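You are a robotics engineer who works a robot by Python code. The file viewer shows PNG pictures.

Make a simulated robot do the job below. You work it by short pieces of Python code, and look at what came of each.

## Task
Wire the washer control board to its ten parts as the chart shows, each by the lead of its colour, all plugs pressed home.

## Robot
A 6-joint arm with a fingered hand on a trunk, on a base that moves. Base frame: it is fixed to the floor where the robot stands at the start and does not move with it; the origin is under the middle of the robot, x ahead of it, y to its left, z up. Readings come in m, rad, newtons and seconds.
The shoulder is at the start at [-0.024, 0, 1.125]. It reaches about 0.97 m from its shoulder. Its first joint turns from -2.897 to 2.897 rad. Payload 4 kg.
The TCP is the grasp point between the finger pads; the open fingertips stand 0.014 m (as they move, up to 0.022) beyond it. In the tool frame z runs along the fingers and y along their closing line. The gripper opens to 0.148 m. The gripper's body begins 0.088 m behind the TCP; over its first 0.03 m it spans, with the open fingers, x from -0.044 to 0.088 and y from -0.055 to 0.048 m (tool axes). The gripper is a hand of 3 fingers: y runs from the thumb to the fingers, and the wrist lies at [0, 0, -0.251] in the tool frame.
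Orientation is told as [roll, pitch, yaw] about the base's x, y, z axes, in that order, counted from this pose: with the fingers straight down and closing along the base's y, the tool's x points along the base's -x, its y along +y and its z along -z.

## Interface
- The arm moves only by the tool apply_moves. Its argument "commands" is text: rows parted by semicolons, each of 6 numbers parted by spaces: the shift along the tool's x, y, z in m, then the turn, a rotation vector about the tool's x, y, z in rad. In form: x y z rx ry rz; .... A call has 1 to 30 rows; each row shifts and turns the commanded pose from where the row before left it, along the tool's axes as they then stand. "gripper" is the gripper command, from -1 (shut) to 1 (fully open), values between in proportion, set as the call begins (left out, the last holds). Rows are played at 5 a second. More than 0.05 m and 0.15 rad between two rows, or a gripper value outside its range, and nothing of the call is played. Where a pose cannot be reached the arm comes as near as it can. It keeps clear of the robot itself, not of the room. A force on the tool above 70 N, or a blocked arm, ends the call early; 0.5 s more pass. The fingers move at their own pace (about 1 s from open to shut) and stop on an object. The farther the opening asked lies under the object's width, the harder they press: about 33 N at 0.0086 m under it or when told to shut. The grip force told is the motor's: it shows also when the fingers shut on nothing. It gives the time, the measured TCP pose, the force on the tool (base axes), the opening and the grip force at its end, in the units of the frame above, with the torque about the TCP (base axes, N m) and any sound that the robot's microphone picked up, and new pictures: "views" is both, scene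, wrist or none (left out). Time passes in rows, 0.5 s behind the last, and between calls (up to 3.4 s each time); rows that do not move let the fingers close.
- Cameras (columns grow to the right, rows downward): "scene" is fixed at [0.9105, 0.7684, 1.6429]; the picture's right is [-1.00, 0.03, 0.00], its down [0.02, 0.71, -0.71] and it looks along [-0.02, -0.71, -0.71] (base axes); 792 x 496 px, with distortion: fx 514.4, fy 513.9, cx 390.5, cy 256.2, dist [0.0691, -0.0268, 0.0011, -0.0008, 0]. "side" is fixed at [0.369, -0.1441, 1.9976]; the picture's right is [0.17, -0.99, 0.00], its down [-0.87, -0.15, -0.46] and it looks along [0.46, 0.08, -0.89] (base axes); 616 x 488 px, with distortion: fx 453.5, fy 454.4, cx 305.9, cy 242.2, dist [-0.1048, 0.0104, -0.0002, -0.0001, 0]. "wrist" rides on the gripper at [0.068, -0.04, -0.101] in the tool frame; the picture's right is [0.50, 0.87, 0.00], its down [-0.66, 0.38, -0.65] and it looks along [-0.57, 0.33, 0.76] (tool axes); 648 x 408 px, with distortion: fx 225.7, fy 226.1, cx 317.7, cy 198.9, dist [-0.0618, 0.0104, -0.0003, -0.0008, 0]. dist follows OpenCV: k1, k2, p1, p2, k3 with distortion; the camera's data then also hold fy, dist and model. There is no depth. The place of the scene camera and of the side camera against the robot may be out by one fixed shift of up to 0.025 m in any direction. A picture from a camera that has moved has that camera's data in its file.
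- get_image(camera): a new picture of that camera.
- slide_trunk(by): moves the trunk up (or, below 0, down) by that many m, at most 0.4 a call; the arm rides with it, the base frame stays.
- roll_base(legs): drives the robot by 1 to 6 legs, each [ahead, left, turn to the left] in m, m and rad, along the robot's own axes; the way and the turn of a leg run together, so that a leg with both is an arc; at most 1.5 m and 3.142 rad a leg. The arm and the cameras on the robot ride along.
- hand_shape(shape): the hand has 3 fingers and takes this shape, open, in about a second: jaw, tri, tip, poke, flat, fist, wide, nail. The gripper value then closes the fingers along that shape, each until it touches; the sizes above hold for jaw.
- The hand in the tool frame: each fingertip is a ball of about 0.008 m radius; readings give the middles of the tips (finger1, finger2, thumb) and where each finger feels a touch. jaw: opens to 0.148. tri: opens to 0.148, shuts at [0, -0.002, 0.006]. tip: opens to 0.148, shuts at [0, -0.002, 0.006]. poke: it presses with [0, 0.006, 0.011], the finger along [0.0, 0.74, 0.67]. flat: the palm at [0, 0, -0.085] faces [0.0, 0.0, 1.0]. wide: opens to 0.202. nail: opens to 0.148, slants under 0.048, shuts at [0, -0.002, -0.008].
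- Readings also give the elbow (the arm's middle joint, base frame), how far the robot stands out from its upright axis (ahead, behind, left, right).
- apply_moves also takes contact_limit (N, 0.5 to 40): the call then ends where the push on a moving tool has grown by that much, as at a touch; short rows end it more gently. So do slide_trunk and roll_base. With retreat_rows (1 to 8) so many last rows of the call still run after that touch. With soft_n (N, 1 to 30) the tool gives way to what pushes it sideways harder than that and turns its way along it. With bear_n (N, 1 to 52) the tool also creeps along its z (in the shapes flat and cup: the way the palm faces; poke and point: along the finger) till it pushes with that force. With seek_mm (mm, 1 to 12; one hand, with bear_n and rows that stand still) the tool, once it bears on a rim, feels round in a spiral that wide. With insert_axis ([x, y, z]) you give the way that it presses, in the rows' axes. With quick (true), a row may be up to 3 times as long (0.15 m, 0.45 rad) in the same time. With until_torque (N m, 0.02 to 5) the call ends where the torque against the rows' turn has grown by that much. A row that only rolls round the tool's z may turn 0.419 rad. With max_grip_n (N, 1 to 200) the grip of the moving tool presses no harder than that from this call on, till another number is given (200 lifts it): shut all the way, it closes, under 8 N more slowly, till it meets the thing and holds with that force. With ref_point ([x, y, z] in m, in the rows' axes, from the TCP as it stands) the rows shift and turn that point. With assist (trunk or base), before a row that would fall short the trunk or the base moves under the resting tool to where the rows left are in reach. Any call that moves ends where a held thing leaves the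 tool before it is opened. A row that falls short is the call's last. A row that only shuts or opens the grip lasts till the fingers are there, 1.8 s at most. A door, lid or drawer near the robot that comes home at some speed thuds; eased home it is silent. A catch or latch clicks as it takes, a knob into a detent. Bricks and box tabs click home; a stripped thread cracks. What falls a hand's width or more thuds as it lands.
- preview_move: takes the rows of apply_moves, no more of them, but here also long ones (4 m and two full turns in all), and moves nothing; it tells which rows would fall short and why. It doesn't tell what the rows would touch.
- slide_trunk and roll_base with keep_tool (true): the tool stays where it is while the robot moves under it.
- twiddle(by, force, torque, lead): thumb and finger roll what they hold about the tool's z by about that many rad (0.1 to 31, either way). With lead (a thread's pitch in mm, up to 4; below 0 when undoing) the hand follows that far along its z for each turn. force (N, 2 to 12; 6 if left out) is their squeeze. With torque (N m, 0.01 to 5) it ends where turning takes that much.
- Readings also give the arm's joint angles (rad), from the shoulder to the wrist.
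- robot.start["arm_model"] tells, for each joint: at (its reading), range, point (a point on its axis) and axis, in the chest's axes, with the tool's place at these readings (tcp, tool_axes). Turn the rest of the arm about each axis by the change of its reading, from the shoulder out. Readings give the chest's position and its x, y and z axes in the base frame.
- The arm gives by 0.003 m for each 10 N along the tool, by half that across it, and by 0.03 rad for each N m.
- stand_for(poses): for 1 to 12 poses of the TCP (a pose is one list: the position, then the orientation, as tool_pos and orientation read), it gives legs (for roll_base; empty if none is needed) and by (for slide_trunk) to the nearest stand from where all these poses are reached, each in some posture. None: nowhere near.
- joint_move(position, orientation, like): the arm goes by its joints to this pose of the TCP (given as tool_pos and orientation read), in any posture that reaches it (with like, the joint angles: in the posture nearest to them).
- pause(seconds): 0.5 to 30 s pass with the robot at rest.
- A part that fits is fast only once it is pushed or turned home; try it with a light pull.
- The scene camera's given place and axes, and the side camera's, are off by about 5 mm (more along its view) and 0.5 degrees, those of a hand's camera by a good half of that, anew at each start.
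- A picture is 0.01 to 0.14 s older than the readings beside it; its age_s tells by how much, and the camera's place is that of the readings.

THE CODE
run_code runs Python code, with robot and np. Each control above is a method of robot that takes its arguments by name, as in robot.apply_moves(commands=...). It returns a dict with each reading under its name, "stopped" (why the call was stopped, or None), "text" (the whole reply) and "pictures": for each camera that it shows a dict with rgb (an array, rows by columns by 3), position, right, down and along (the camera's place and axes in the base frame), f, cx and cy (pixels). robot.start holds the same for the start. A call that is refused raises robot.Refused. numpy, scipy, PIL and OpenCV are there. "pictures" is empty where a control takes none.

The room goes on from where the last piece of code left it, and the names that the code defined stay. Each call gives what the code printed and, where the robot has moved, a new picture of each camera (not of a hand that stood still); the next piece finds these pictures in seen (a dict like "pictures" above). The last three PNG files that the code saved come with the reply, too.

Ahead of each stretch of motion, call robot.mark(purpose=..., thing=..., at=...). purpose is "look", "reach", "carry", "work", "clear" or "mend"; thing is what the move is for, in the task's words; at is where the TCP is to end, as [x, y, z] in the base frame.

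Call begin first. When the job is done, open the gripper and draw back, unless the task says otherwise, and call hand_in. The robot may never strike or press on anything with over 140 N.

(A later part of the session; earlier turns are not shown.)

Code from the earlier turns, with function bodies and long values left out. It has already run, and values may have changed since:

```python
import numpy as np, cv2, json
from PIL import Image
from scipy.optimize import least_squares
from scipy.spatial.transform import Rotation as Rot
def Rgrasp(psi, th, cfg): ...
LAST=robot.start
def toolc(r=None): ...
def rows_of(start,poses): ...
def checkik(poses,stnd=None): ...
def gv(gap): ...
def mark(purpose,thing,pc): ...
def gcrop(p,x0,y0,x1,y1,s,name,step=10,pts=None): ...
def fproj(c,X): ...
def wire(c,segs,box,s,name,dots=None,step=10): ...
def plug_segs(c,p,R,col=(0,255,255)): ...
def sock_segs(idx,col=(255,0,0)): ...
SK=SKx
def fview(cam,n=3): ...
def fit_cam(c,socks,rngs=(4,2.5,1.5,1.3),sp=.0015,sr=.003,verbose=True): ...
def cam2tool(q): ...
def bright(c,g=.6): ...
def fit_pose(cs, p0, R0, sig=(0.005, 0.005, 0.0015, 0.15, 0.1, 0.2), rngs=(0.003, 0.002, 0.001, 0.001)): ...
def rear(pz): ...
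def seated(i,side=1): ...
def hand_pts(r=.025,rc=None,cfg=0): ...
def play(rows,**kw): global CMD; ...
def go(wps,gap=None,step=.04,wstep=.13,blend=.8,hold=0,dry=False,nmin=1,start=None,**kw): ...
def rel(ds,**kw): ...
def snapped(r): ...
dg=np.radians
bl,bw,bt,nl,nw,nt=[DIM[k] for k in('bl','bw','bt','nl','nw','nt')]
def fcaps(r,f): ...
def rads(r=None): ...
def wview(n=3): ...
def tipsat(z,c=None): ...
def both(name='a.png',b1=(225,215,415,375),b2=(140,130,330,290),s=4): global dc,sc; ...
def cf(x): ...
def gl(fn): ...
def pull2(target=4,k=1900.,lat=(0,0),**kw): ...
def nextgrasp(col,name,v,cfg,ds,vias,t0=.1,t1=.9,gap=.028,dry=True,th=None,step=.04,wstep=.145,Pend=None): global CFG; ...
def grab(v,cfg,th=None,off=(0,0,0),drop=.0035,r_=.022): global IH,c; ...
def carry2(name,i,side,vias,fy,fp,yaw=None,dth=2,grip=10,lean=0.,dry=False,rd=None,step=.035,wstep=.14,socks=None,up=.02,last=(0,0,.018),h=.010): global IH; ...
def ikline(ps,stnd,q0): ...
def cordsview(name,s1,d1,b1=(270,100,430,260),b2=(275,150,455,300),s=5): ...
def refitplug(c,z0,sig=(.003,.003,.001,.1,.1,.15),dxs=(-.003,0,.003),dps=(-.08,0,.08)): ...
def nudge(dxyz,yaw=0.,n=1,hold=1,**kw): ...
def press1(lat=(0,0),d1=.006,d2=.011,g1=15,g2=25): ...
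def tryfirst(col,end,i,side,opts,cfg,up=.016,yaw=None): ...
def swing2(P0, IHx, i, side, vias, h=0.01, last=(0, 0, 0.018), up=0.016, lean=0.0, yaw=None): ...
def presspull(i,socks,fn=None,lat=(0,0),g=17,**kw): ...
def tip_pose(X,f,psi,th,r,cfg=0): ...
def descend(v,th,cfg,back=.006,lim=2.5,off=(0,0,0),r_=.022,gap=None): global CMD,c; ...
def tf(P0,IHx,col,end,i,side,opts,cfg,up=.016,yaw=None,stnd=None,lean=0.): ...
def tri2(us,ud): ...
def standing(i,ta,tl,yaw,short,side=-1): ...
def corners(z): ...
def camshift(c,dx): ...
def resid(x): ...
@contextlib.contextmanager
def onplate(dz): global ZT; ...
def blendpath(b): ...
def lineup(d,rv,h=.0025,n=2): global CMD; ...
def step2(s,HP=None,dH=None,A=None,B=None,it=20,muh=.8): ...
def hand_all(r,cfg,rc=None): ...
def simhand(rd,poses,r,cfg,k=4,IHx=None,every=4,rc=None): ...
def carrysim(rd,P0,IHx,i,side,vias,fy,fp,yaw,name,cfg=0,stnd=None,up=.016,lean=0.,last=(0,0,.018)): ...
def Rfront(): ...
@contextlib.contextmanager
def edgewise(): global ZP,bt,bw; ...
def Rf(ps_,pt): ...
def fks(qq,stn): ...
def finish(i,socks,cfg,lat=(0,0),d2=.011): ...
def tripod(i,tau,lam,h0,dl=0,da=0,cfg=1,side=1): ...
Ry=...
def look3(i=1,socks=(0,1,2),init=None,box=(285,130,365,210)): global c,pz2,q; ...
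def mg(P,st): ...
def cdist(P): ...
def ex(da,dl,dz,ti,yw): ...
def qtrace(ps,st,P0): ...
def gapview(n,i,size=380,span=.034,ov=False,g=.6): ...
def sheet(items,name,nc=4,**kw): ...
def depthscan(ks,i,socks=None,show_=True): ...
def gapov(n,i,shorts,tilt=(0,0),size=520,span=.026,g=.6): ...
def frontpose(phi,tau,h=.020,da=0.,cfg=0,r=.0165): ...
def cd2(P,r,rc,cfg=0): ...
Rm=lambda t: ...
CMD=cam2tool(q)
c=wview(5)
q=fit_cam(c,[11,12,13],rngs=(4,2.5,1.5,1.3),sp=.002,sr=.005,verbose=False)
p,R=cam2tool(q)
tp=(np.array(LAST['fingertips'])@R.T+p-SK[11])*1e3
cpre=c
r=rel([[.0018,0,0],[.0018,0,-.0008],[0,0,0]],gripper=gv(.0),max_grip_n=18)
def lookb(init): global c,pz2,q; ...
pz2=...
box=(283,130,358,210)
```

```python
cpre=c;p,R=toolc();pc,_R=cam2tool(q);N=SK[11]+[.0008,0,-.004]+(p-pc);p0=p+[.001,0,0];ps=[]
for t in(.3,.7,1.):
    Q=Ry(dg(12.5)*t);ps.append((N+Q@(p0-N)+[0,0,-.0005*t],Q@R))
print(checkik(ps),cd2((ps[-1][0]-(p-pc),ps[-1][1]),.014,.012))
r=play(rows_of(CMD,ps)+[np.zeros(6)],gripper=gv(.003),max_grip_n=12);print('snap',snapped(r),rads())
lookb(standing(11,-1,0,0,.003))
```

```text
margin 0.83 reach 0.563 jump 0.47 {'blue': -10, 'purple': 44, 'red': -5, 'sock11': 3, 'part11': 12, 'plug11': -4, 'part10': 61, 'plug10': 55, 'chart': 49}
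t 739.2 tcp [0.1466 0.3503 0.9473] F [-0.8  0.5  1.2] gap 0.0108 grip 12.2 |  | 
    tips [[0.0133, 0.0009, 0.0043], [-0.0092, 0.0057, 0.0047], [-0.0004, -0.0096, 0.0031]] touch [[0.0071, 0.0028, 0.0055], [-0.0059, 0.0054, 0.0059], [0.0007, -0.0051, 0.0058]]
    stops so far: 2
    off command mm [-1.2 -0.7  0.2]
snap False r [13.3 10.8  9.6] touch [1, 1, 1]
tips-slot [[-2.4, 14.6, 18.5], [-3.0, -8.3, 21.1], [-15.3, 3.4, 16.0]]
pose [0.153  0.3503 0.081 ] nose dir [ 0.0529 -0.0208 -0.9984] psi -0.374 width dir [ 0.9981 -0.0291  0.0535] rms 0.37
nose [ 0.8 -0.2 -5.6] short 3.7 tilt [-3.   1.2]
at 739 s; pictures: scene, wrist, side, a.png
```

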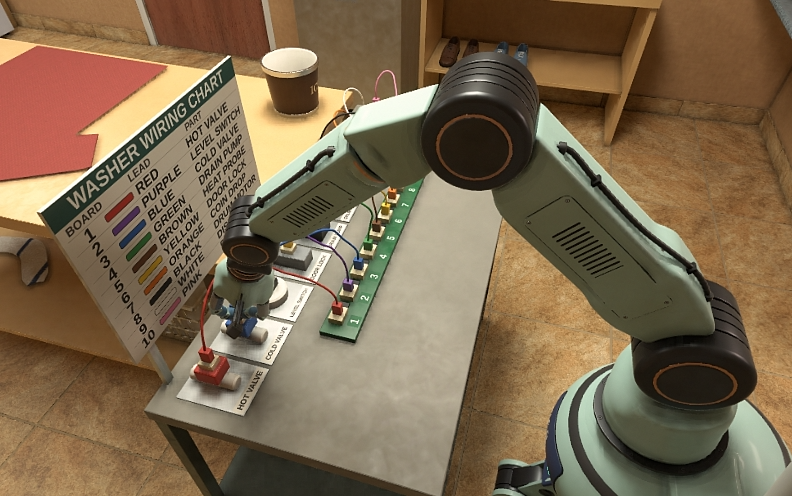

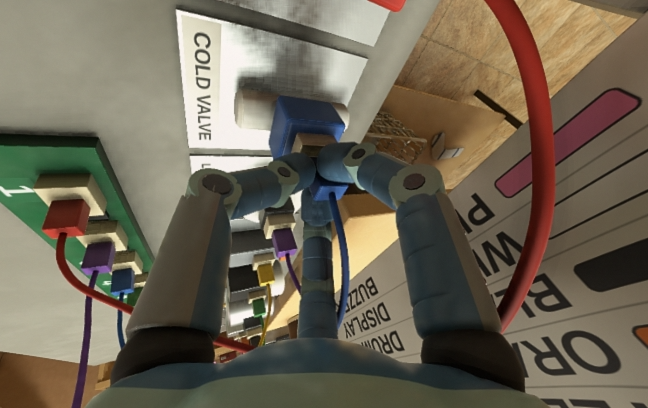

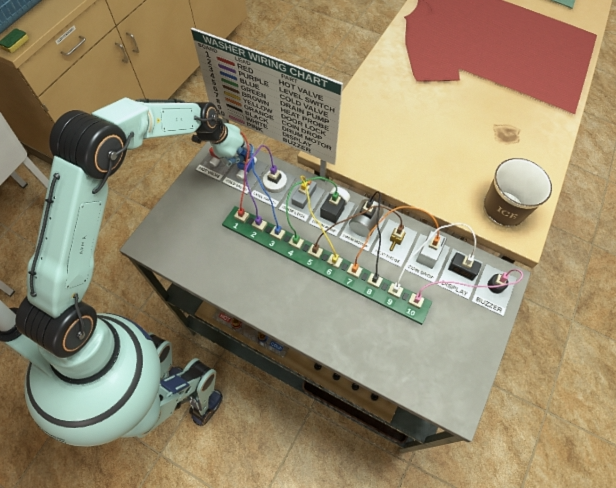

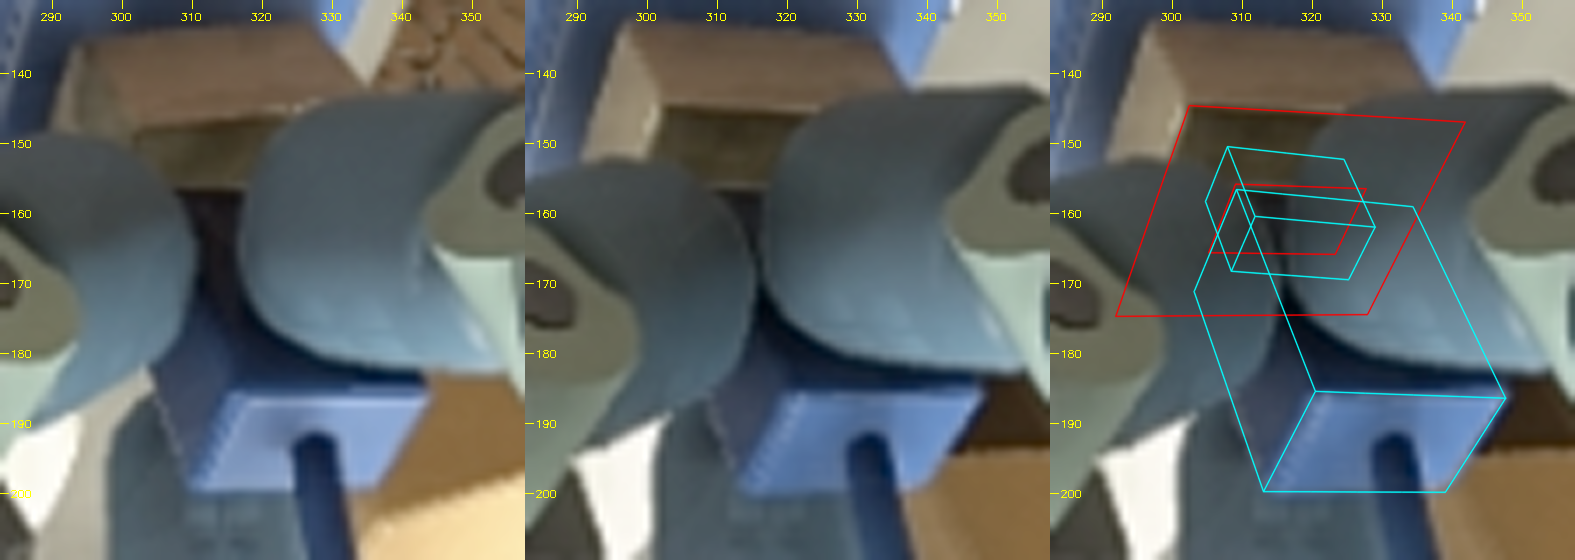

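```python
cpre=c;mark('work','blue lead, plug into cold valve',CMD[0]+[0,0,-.003])
r=rel([[.001,-.0002,-.002],[0,0,-.0025],[0,0,-.0025]],gripper=gv(.0),max_grip_n=26,contact_limit=19);print('snap',snapped(r),rads())
lookb(standing(11,-1,0,0,.0015))
```

```text
t 740.1 tcp [0.1454 0.3493 0.9449] F [-5.5  0.7  8.8] gap 0.0103 grip 25.9 |  | 
    tips [[0.0108, -0.0041, 0.0034], [-0.0079, 0.0079, 0.0055], [0.0003, -0.0071, 0.0033]] touch [[0.007, -0.0029, 0.0058], [-0.0042, 0.0069, 0.0043], [0.002, -0.0038, 0.007]]
    stops so far: 2
    off command mm [-3.5 -1.4  4.8]
snap False r [11.6 11.2  7.1] touch [1, 1, 1]
tips-slot [[-7.7, 12.5, 14.5], [-0.5, -8.2, 18.2], [-12.9, 2.9, 13.9]]
pose [0.153  0.3499 0.0783] nose dir [ 0.016   0.0194 -0.9997] psi 0.883 width dir [0.9999 0.0036 0.016 ] rms 0.15
nose [-0.   0.3 -8.3] short 1.1 tilt [-0.9 -1.1]
at 740 s; pictures: scene, wrist, side, a.png
```

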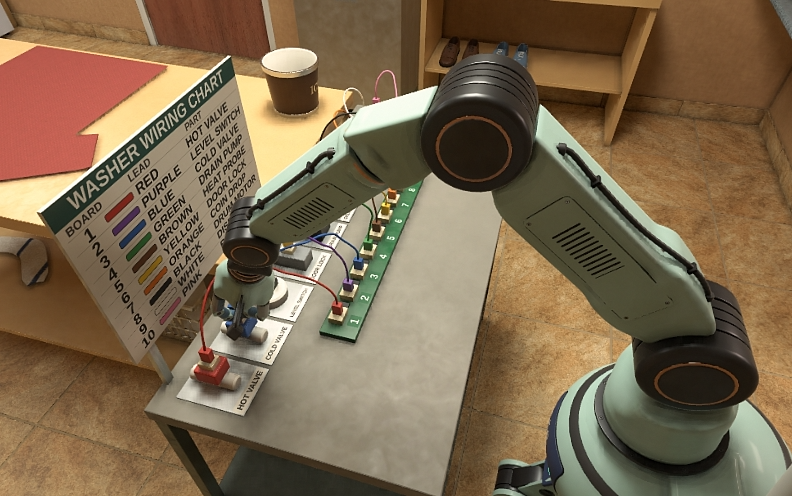

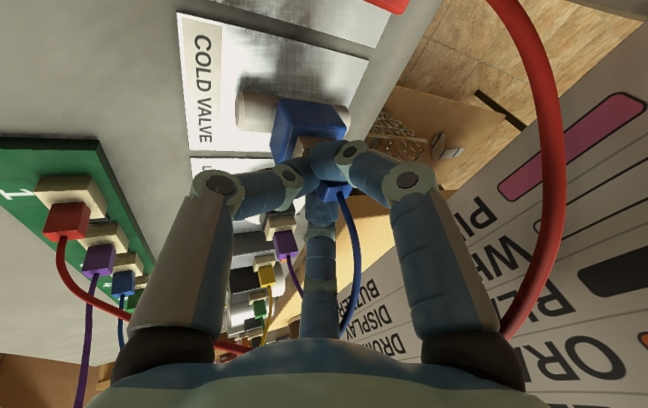

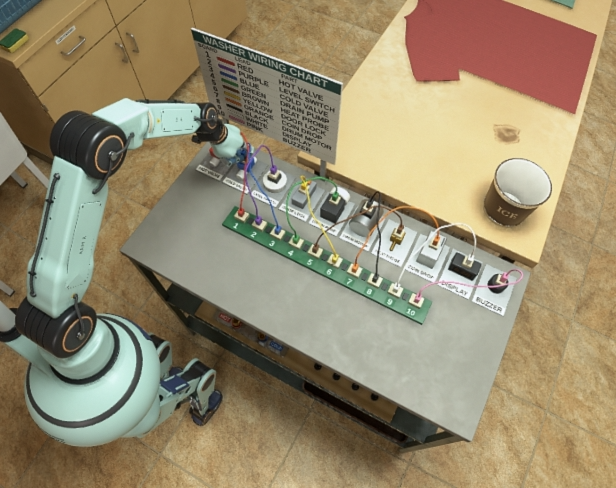

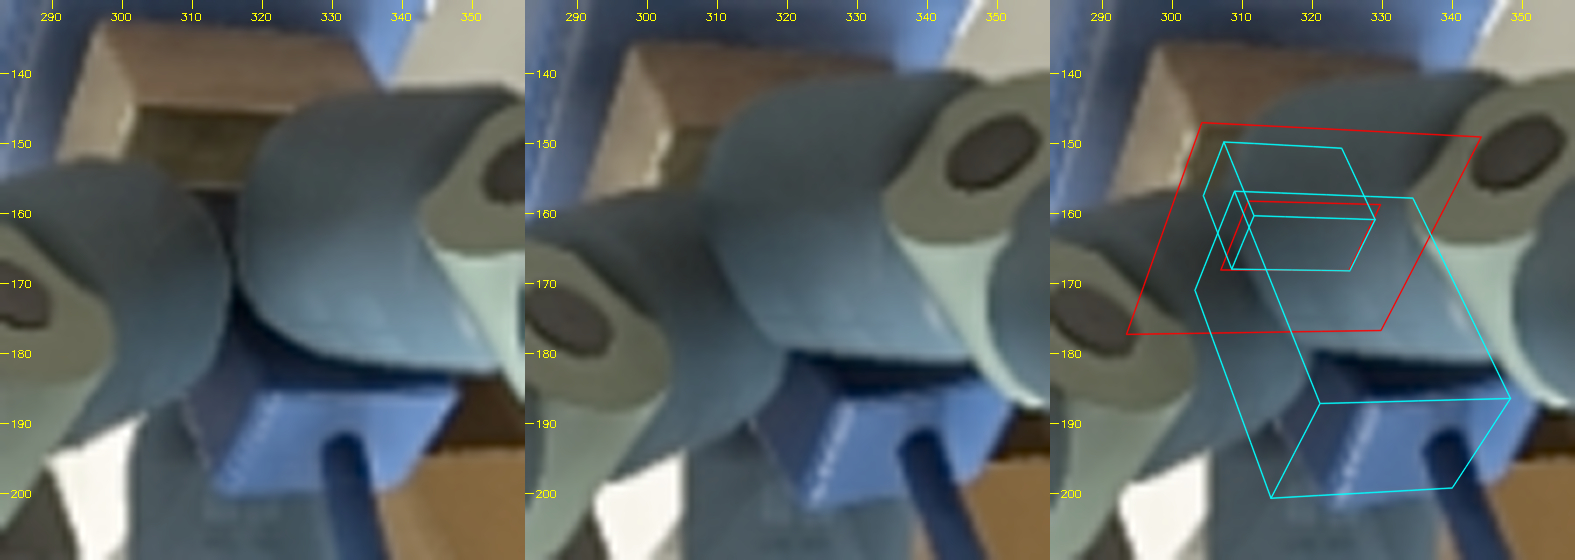

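```python
def fitcorners(k,i,obs,x0):
    # obs: list of ((sx,sy,sz) corner signs in the plug frame, pixel)
    hb=np.array([bl,bw,bt])/2
    def P_(x):
        p,R=standing(i,x[0],x[1],x[2],x[3]*1e-3);return p+[x[4]*1e-3,x[5]*1e-3,0],R
    def f(x):
        p,R=P_(x);return np.r_[np.concatenate([(fproj(k,(p+R@(np.array(s)*hb))[None])[0]-u)/.6 for s,u in obs]),x[4]/.6,x[5]/.6,x[2]/10,x[1]/4]
    o=least_squares(f,x0);print('ta %.1f tl %.1f yaw %.1f short %.1f da %.1f dl %.1f'%tuple(o.x),'rms %.2f'%np.sqrt(np.mean(o.fun**2)));return P_(o.x)
p,R=standing(11,0,0,0,.003);hb=np.array([bl,bw,bt])/2
for s in((-1,1,1),(-1,1,-1),(-1,-1,1),(-1,-1,-1)): print(s,np.round(fproj(q,(p+R@(np.array(s)*hb))[None])[0],1))
Image.fromarray(gcrop(dict(q,rgb=bright(q,.55)),295,165,365,215,20,None,5)).save('a.png')
```

```text
(-1, 1, 1) [342.  201.3]
(-1, 1, -1) [350.4 188.3]
(-1, -1, 1) [316.2 203.3]
(-1, -1, -1) [323.4 189.5]
at 740 s; pictures: a.png
```

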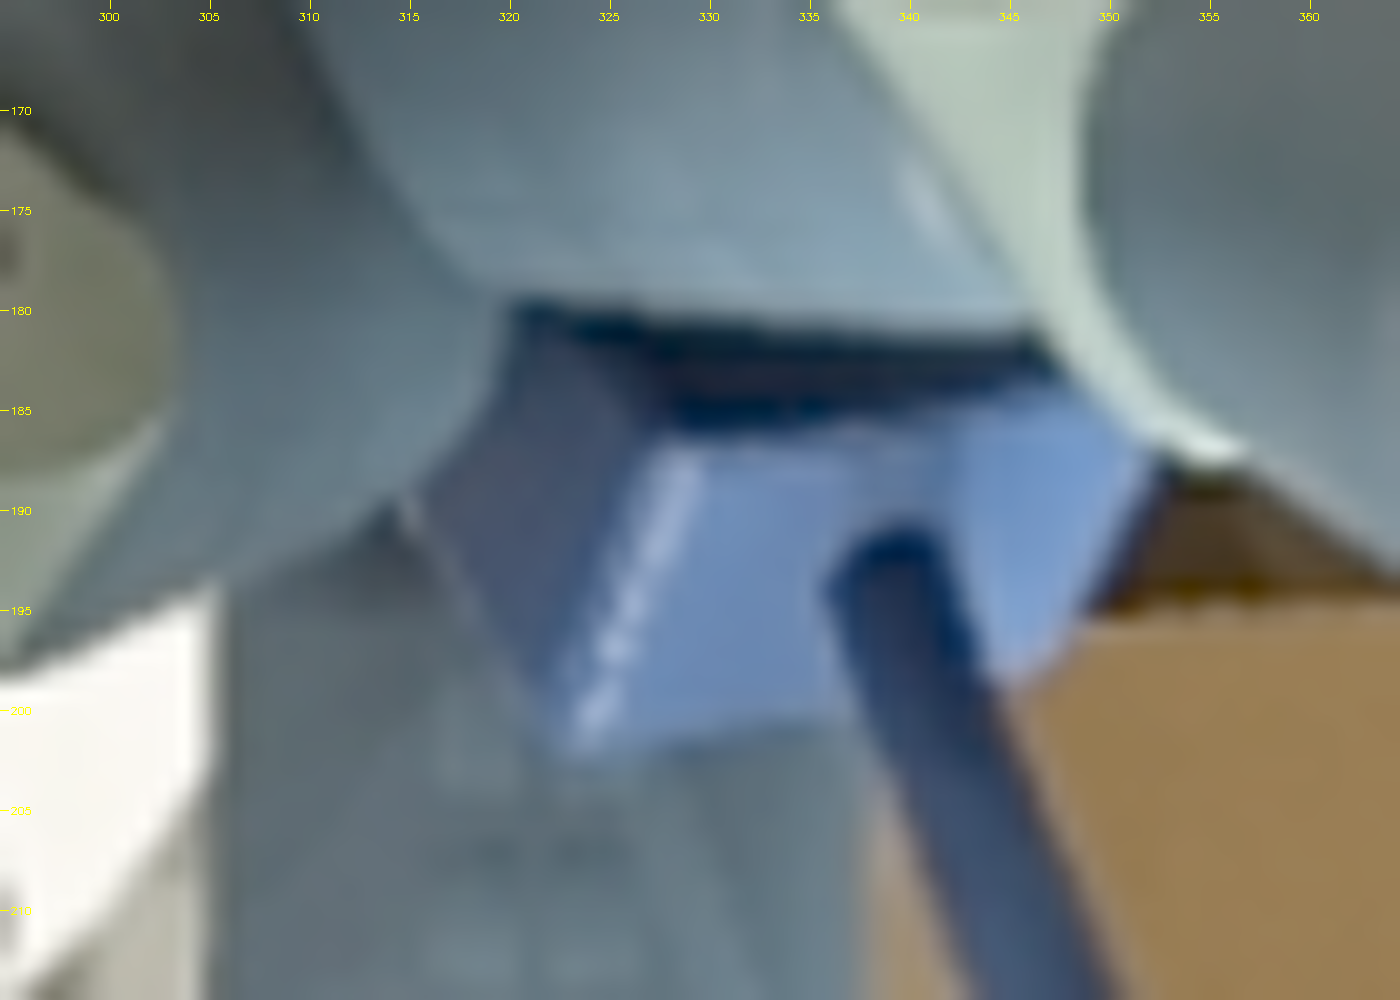

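```python
obs=[((-1,-1,1),np.array([322.3,203.3])),((-1,-1,-1),np.array([327.3,186.3])),((-1,1,1),np.array([346.8,199.0])),((-1,1,-1),np.array([353.8,182.8]))]
pz2=fitcorners(q,11,obs,[5,0,0,2,0,0]);print(tipsat(pz2,q))
p,R=cam2tool(q);print('touch',np.round((np.array(LAST['touch'])@R.T+p-SK[11])*1e3,1).tolist())
box=(283,130,358,210);Image.fromarray(np.hstack([gcrop(dict(q,rgb=bright(q,.6)),*box,10,None,10),wire(dict(q,rgb=bright(q,.6)),sock_segs([11])+plug_segs(q,*pz2),box,10,None,step=10)])).save('a.png')
print(CMD[0]-toolc()[0])
```

```text
ta 3.7 tl 7.1 yaw 2.5 short 3.9 da -0.3 dl -0.3 rms 0.81
[[0.0, -7.9, -11.3], [-1.6, -1.7, 10.1], [2.1, -13.4, -2.1]]
touch [[-6.6, 8.3, 12.9], [-1.0, -4.3, 18.8], [-8.1, 3.4, 11.7]]
[ 0.0035  0.0014 -0.0048]
at 740 s; pictures: a.png
```

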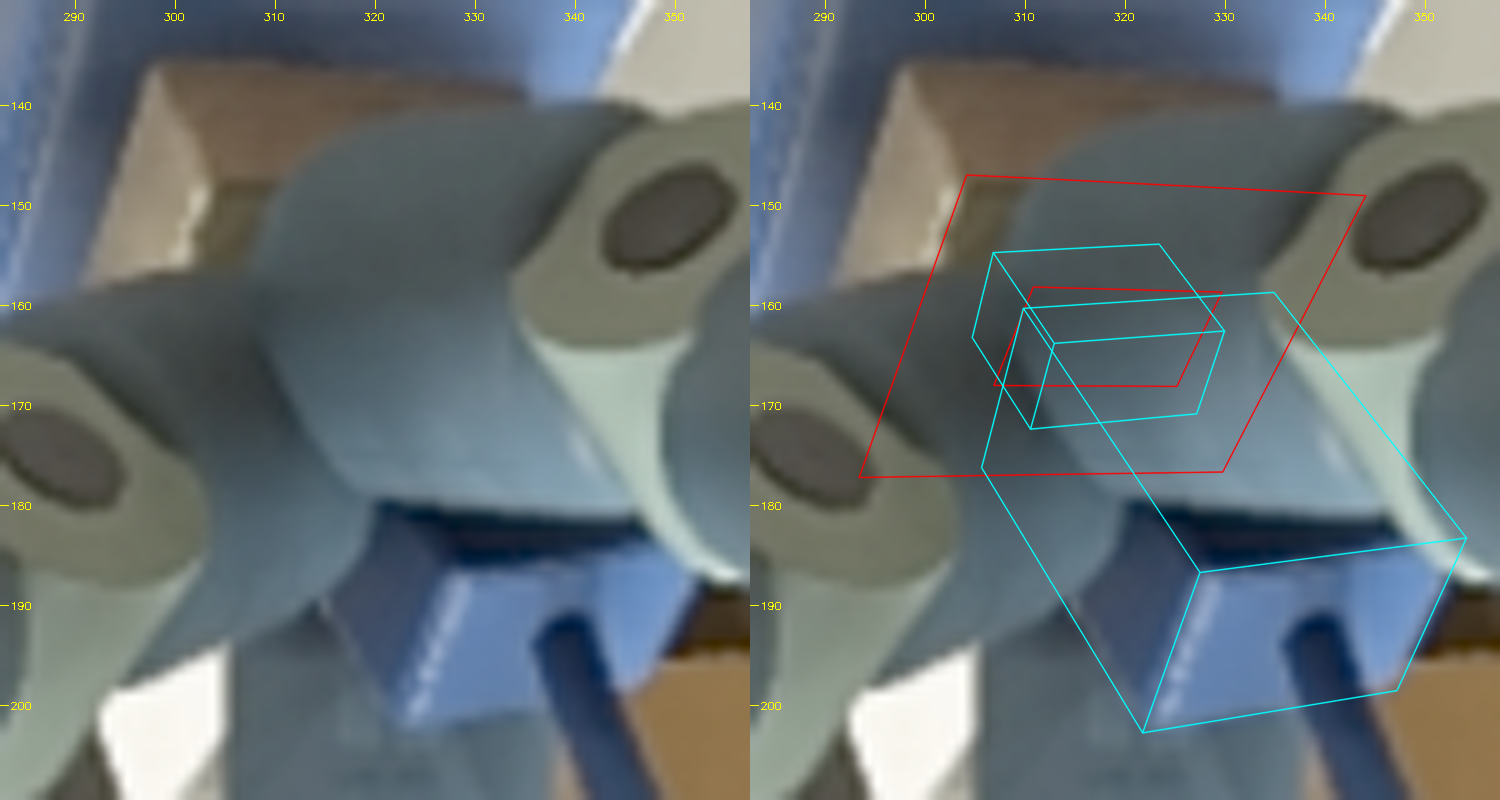

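```python
cpre=c;pc,Rc_=cam2tool(q);pk,Rk=toolc();dk=pk-pc
Rt=CMD[1];Pt=(SK[11]+[-.002,0,.0375]-Rt@np.array([0,.0105/2,.005])+dk,Rt);print(Pt[0]-pk,cd2((Pt[0]-dk,Rt),.017,None))
ps=[(pk+[.001,0,.0005],Rt),(pk+(Pt[0]-pk)*[.4,.5,.35],Rt),(pk+(Pt[0]-pk)*[.8,.9,.75],Rt),Pt]
mark('mend','blue lead, plug in cold valve',Pt[0]);r=play(rows_of(CMD,ps)+[np.zeros(6)],gripper=gv(.019),max_grip_n=28);print(rads())
lookb(standing(11,0,2,0,.0035))
```

```text
[-0.0008  0.      0.0203] {'blue': -7, 'purple': 40, 'red': -10, 'sock11': 20, 'part11': 28, 'plug11': 5, 'part10': 73, 'plug10': 63, 'chart': 51}
t 741.5 tcp [0.1453 0.3487 0.9624] F [-2.3  1.3 -2.5] gap 0.0192 grip 0.1 |  | 
    stops so far: 2
    off command mm [ 0.7 -0.7 -2.8]
r [19.7 20.5 18. ] touch []
tips-slot [[7.3, 12.8, 36.8], [-2.1, -18.5, 37.9], [-23.9, 3.6, 25.8]]
pose [0.1535 0.3507 0.0805] nose dir [ 0.1026  0.0251 -0.9944] psi 0.240 width dir [0.9888 0.1064 0.1047] rms 0.83
nose [ 2.3  1.2 -6. ] short 3.4 tilt [-5.9 -1.4]
at 741 s; pictures: scene, wrist, side, a.png
```

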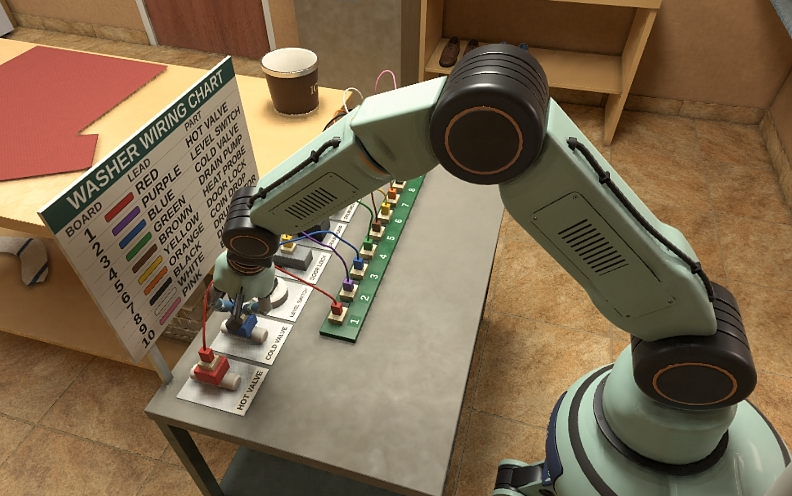

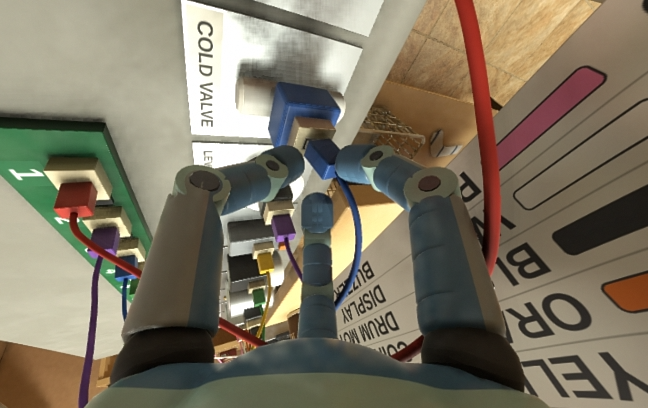

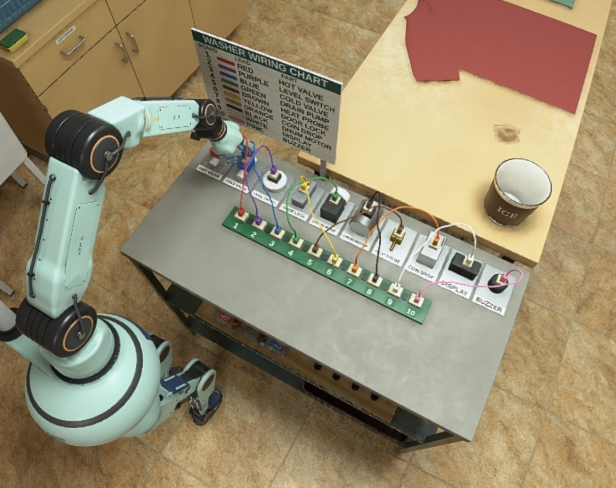

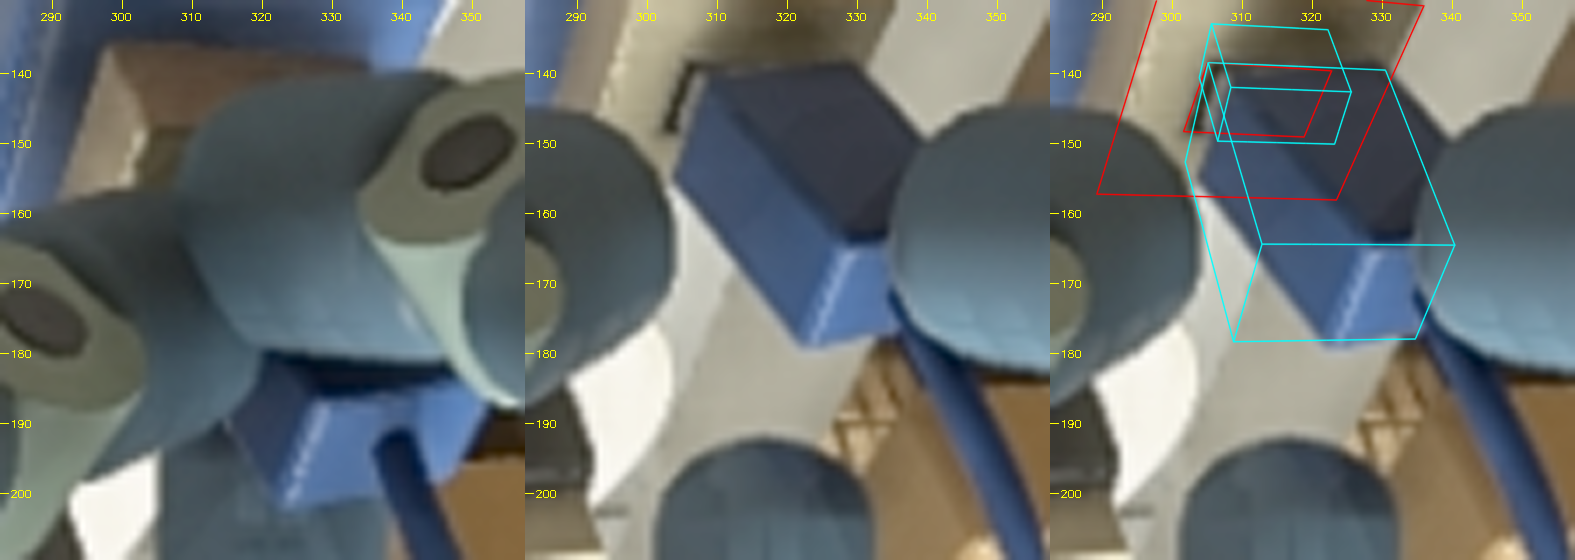

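```python
obs=[((-1,-1,1),np.array([322.3,179.7])),((-1,-1,-1),np.array([328.5,164.2])),((1,-1,-1),np.array([307.8,139.2])),((1,1,-1),np.array([329.3,138.2])),((1,-1,1),np.array([303.5,154.8]))]
pz2=fitcorners(q,11,obs,[8,0,0,3,0,0]);print(tipsat(pz2,q),np.round((rear(pz2)[0]-SK[11])*1e3,1))
box=(283,120,358,200);Image.fromarray(np.hstack([gcrop(dict(q,rgb=bright(q,.6)),*box,10,None,10),wire(dict(q,rgb=bright(q,.6)),sock_segs([11])+plug_segs(q,*pz2),box,10,None,step=10)])).save('a.png')
both('b.png',(185,220,365,400),(180,90,300,210),4) if False else None
sc=fview('scene');dc=fview('side')
Image.fromarray(np.hstack([gcrop(dict(sc,rgb=bright(sc,.8)),185,220,365,400,4,None,10),gcrop(dict(dc,rgb=bright(dc,.8)),185,105,305,225,6,None,10)])).save('b.png')
Image.fromarray(bright(c,.8)).resize((1296,816),Image.BICUBIC).save('c.png')
```

```text
ta 13.1 tl 2.2 yaw -0.6 short 3.9 da 0.5 dl 0.8 rms 0.75
[[-22.3, -1.9, -10.5], [-20.1, -10.8, 20.8], [-4.1, -29.7, -1.6]] [ 6.6  1.9 26.4]
at 741 s; pictures: a.png, b.png, c.png
```

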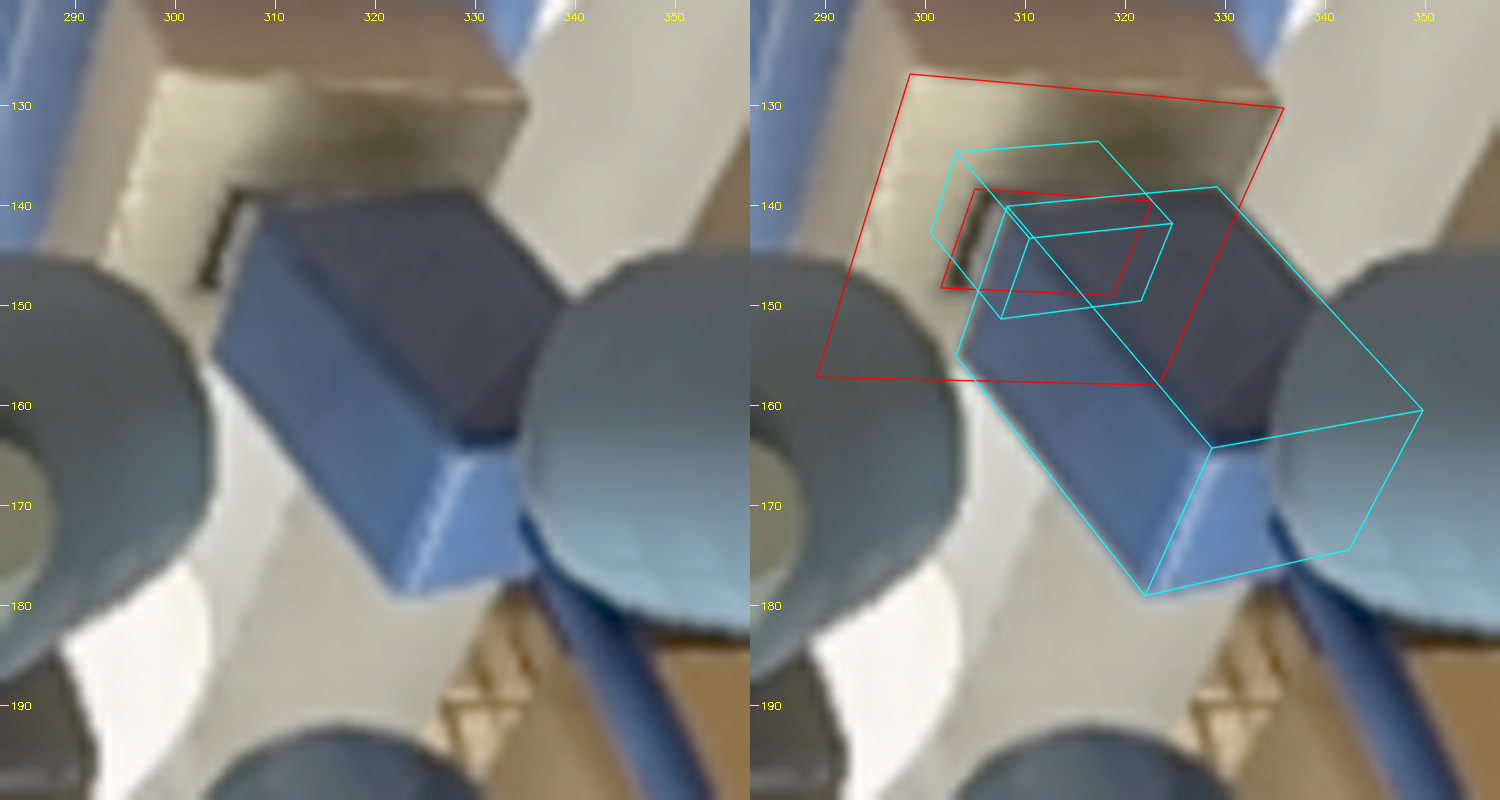

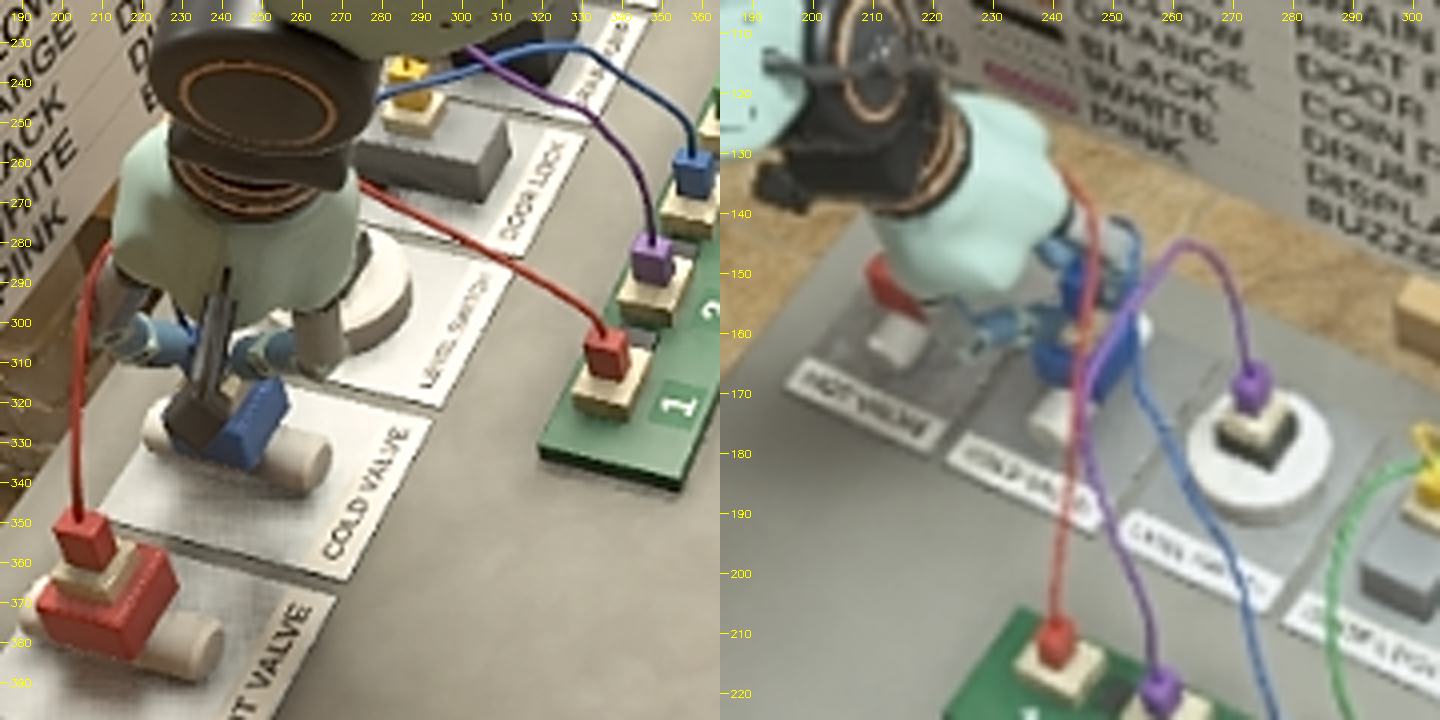

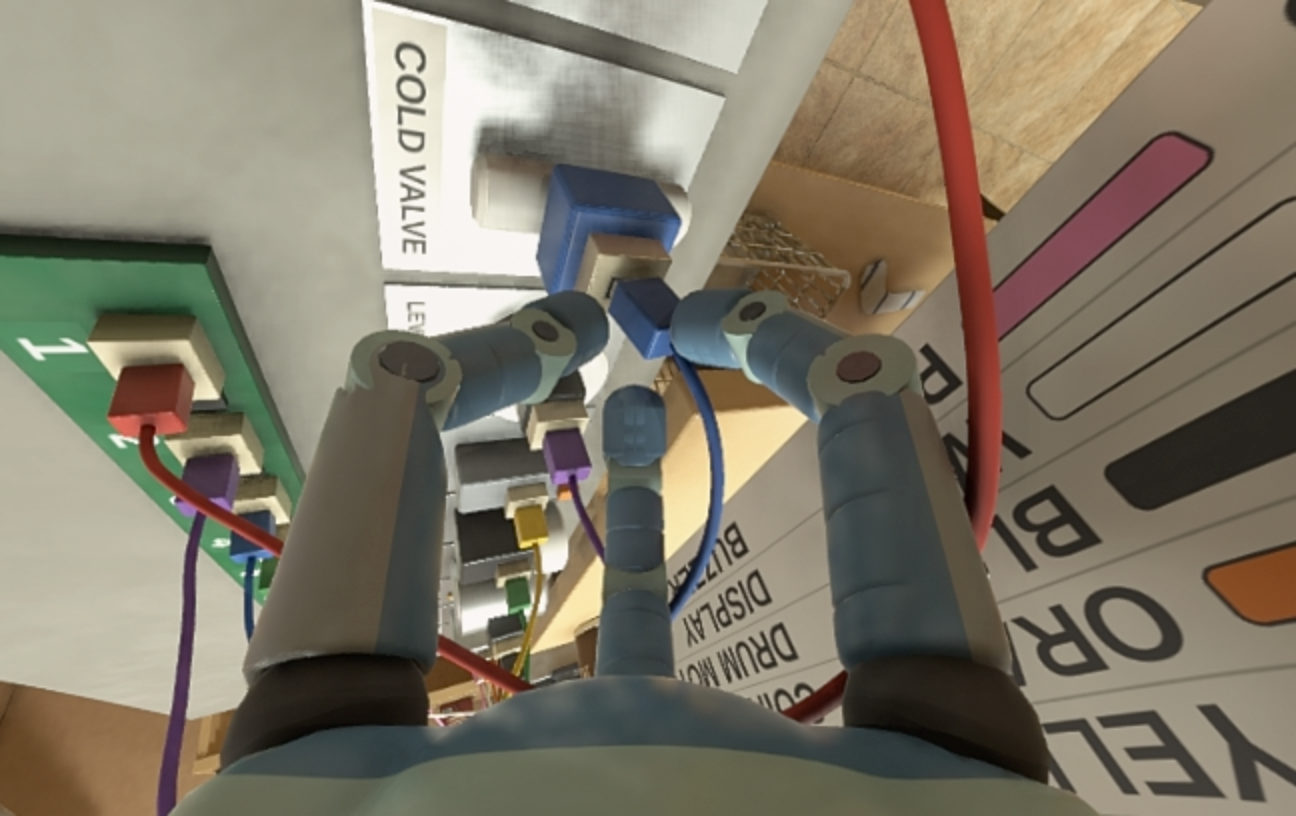

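```python
cpre=c;pc,Rc_=cam2tool(q);CMD=(pc,Rc_)
R2=Rgrasp(dg(178),-dg(28),0);P2=(SK[11]+[.0048,.0013,.023]-R2@np.array([0,.0155/2,.0055]),R2)
print(np.round((P2[0]-pc)*1e3,1),Rot.from_matrix(R2@Rc_.T).as_rotvec(),cd2(P2,.018,None))
H2,r2_=hand_pts(.018,None,0)
def redlen(P):
    X=H2@P[1].T+P[0];A,B=rear(seated(0))[0],rear(seated(10))[0];f1b,f2b=[fcaps(.018,f)[2][1]@P[1].T+P[0] for f in('f1','f2')]
    return np.linalg.norm(A-f2b)+np.linalg.norm(f2b-f1b)+np.linalg.norm(f1b-B)
ps=go([P2],step=.005,wstep=.08,dry=True);print('red path length change mm',[round((redlen(P)-redlen(CMD))*1e3,1) for P in ps])
```

```text
[  5.3   0.2 -14.2] [ 0.0355 -0.0812  0.1985] {'blue': -10, 'purple': 38, 'red': -4, 'sock11': 3, 'part11': 11, 'plug11': 0, 'part10': 61, 'plug10': 55, 'chart': 55}
5 rows margin 0.89 reach 0.556 jump 0.15
red path length change mm [np.float64(-2.6), np.float64(-7.6), np.float64(-12.3), np.float64(-16.8), np.float64(-18.9)]
at 741 s; pictures: none, as the robot has not moved
```

```python
mark('mend','blue lead, plug in cold valve',P2[0]);r=go([P2],step=.005,wstep=.08,hold=1,gap=.022);print(rads())
lookb(standing(11,12,2,0,.0038))
```

```text
6 rows margin 0.89 reach 0.556 jump 0.15
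t 742.9 tcp [0.1494 0.3474 0.9503] F [0.2 0.8 0.1] gap 0.0214 grip 0.0 |  | 
    tips [[0.016, 0.0089, 0.0065], [-0.0162, 0.0102, 0.005], [-0.0002, -0.0185, 0.0065]] touch [[0.0107, 0.0096, 0.006], None, None]
    stops so far: 2
    off command mm [ 0.7 -4.3  0.6]
r [18.3 19.1 18.5] touch [1, 0, 0]
tips-slot [[6.5, 16.2, 25.4], [5.8, -16.0, 27.3], [-18.3, 0.9, 12.7]]
pose [0.1569 0.3516 0.0814] nose dir [-0.1778 -0.0024 -0.9841] psi -3.128 width dir [ 0.9834  0.0351 -0.1778] rms 0.69
nose [-0.2  1.5 -5. ] short 4.4 tilt [10.2  0.1]
at 743 s; pictures: scene, wrist, side, a.png
```

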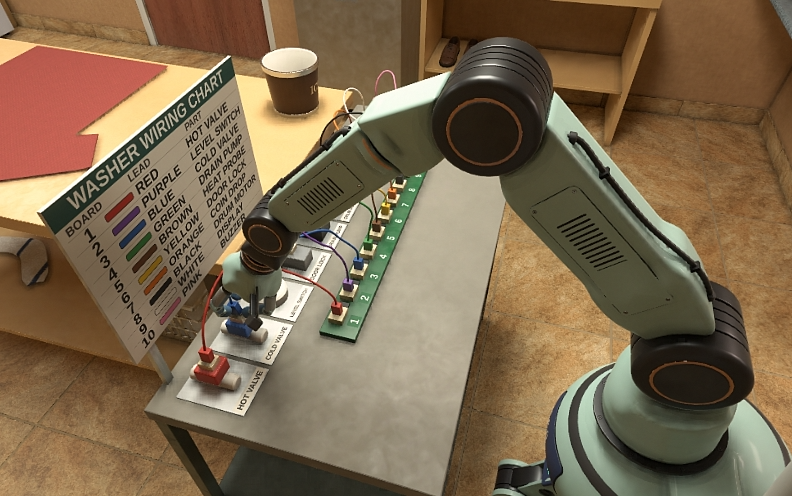

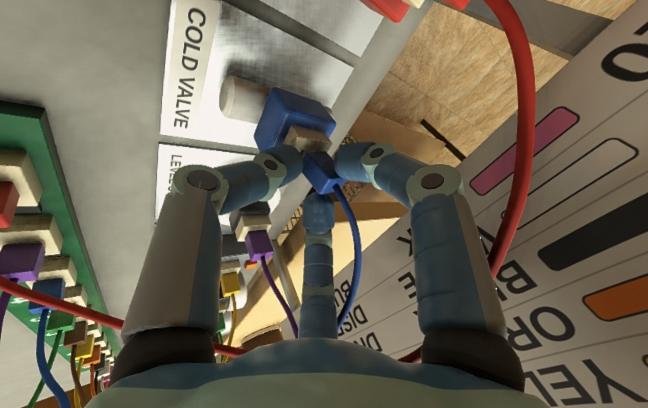

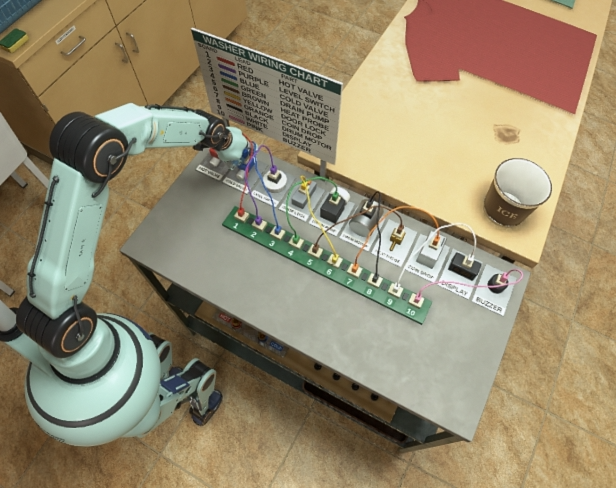

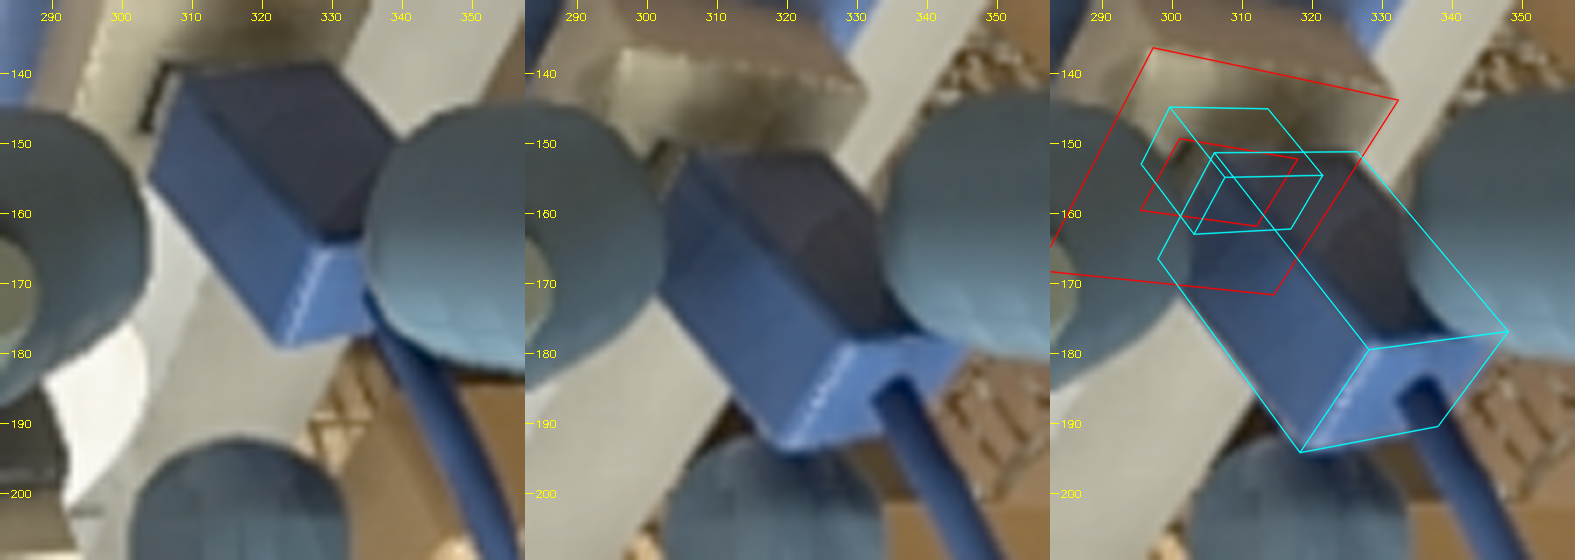

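```python
cpre=c
r=rel([[0,.0003,-.003],[0,0,0],[0,0,0]],gripper=gv(.003),max_grip_n=9);print(rads())
lookb(standing(11,8,0,0,.0038))
```

```text
t 744.0 tcp [0.1485 0.348  0.9478] F [-0.9  0.1  0.6] gap 0.0169 grip 4.3 |  | 
    tips [[0.0172, 0.0094, 0.005], [-0.0108, 0.0051, 0.0046], [0.0007, -0.0154, 0.0053]] touch [[0.0105, 0.0101, 0.0056], [-0.0042, 0.0057, 0.0041], [0.0, -0.0091, 0.0095]]
    stops so far: 2
    off command mm [-0.3 -3.9  1.1]
r [19.6 11.9 15.4] touch [1, 1, 1]
tips-slot [[7.0, 16.8, 23.0], [1.9, -11.0, 21.4], [-15.4, 1.2, 11.3]]
pose [0.1564 0.3516 0.0816] nose dir [-0.1827 -0.0289 -0.9827] psi -2.985 width dir [ 0.9831  0.0103 -0.183 ] rms 0.70
nose [-0.8  1.  -4.6] short 4.7 tilt [10.5  1.7]
at 744 s; pictures: scene, wrist, side, a.png
```

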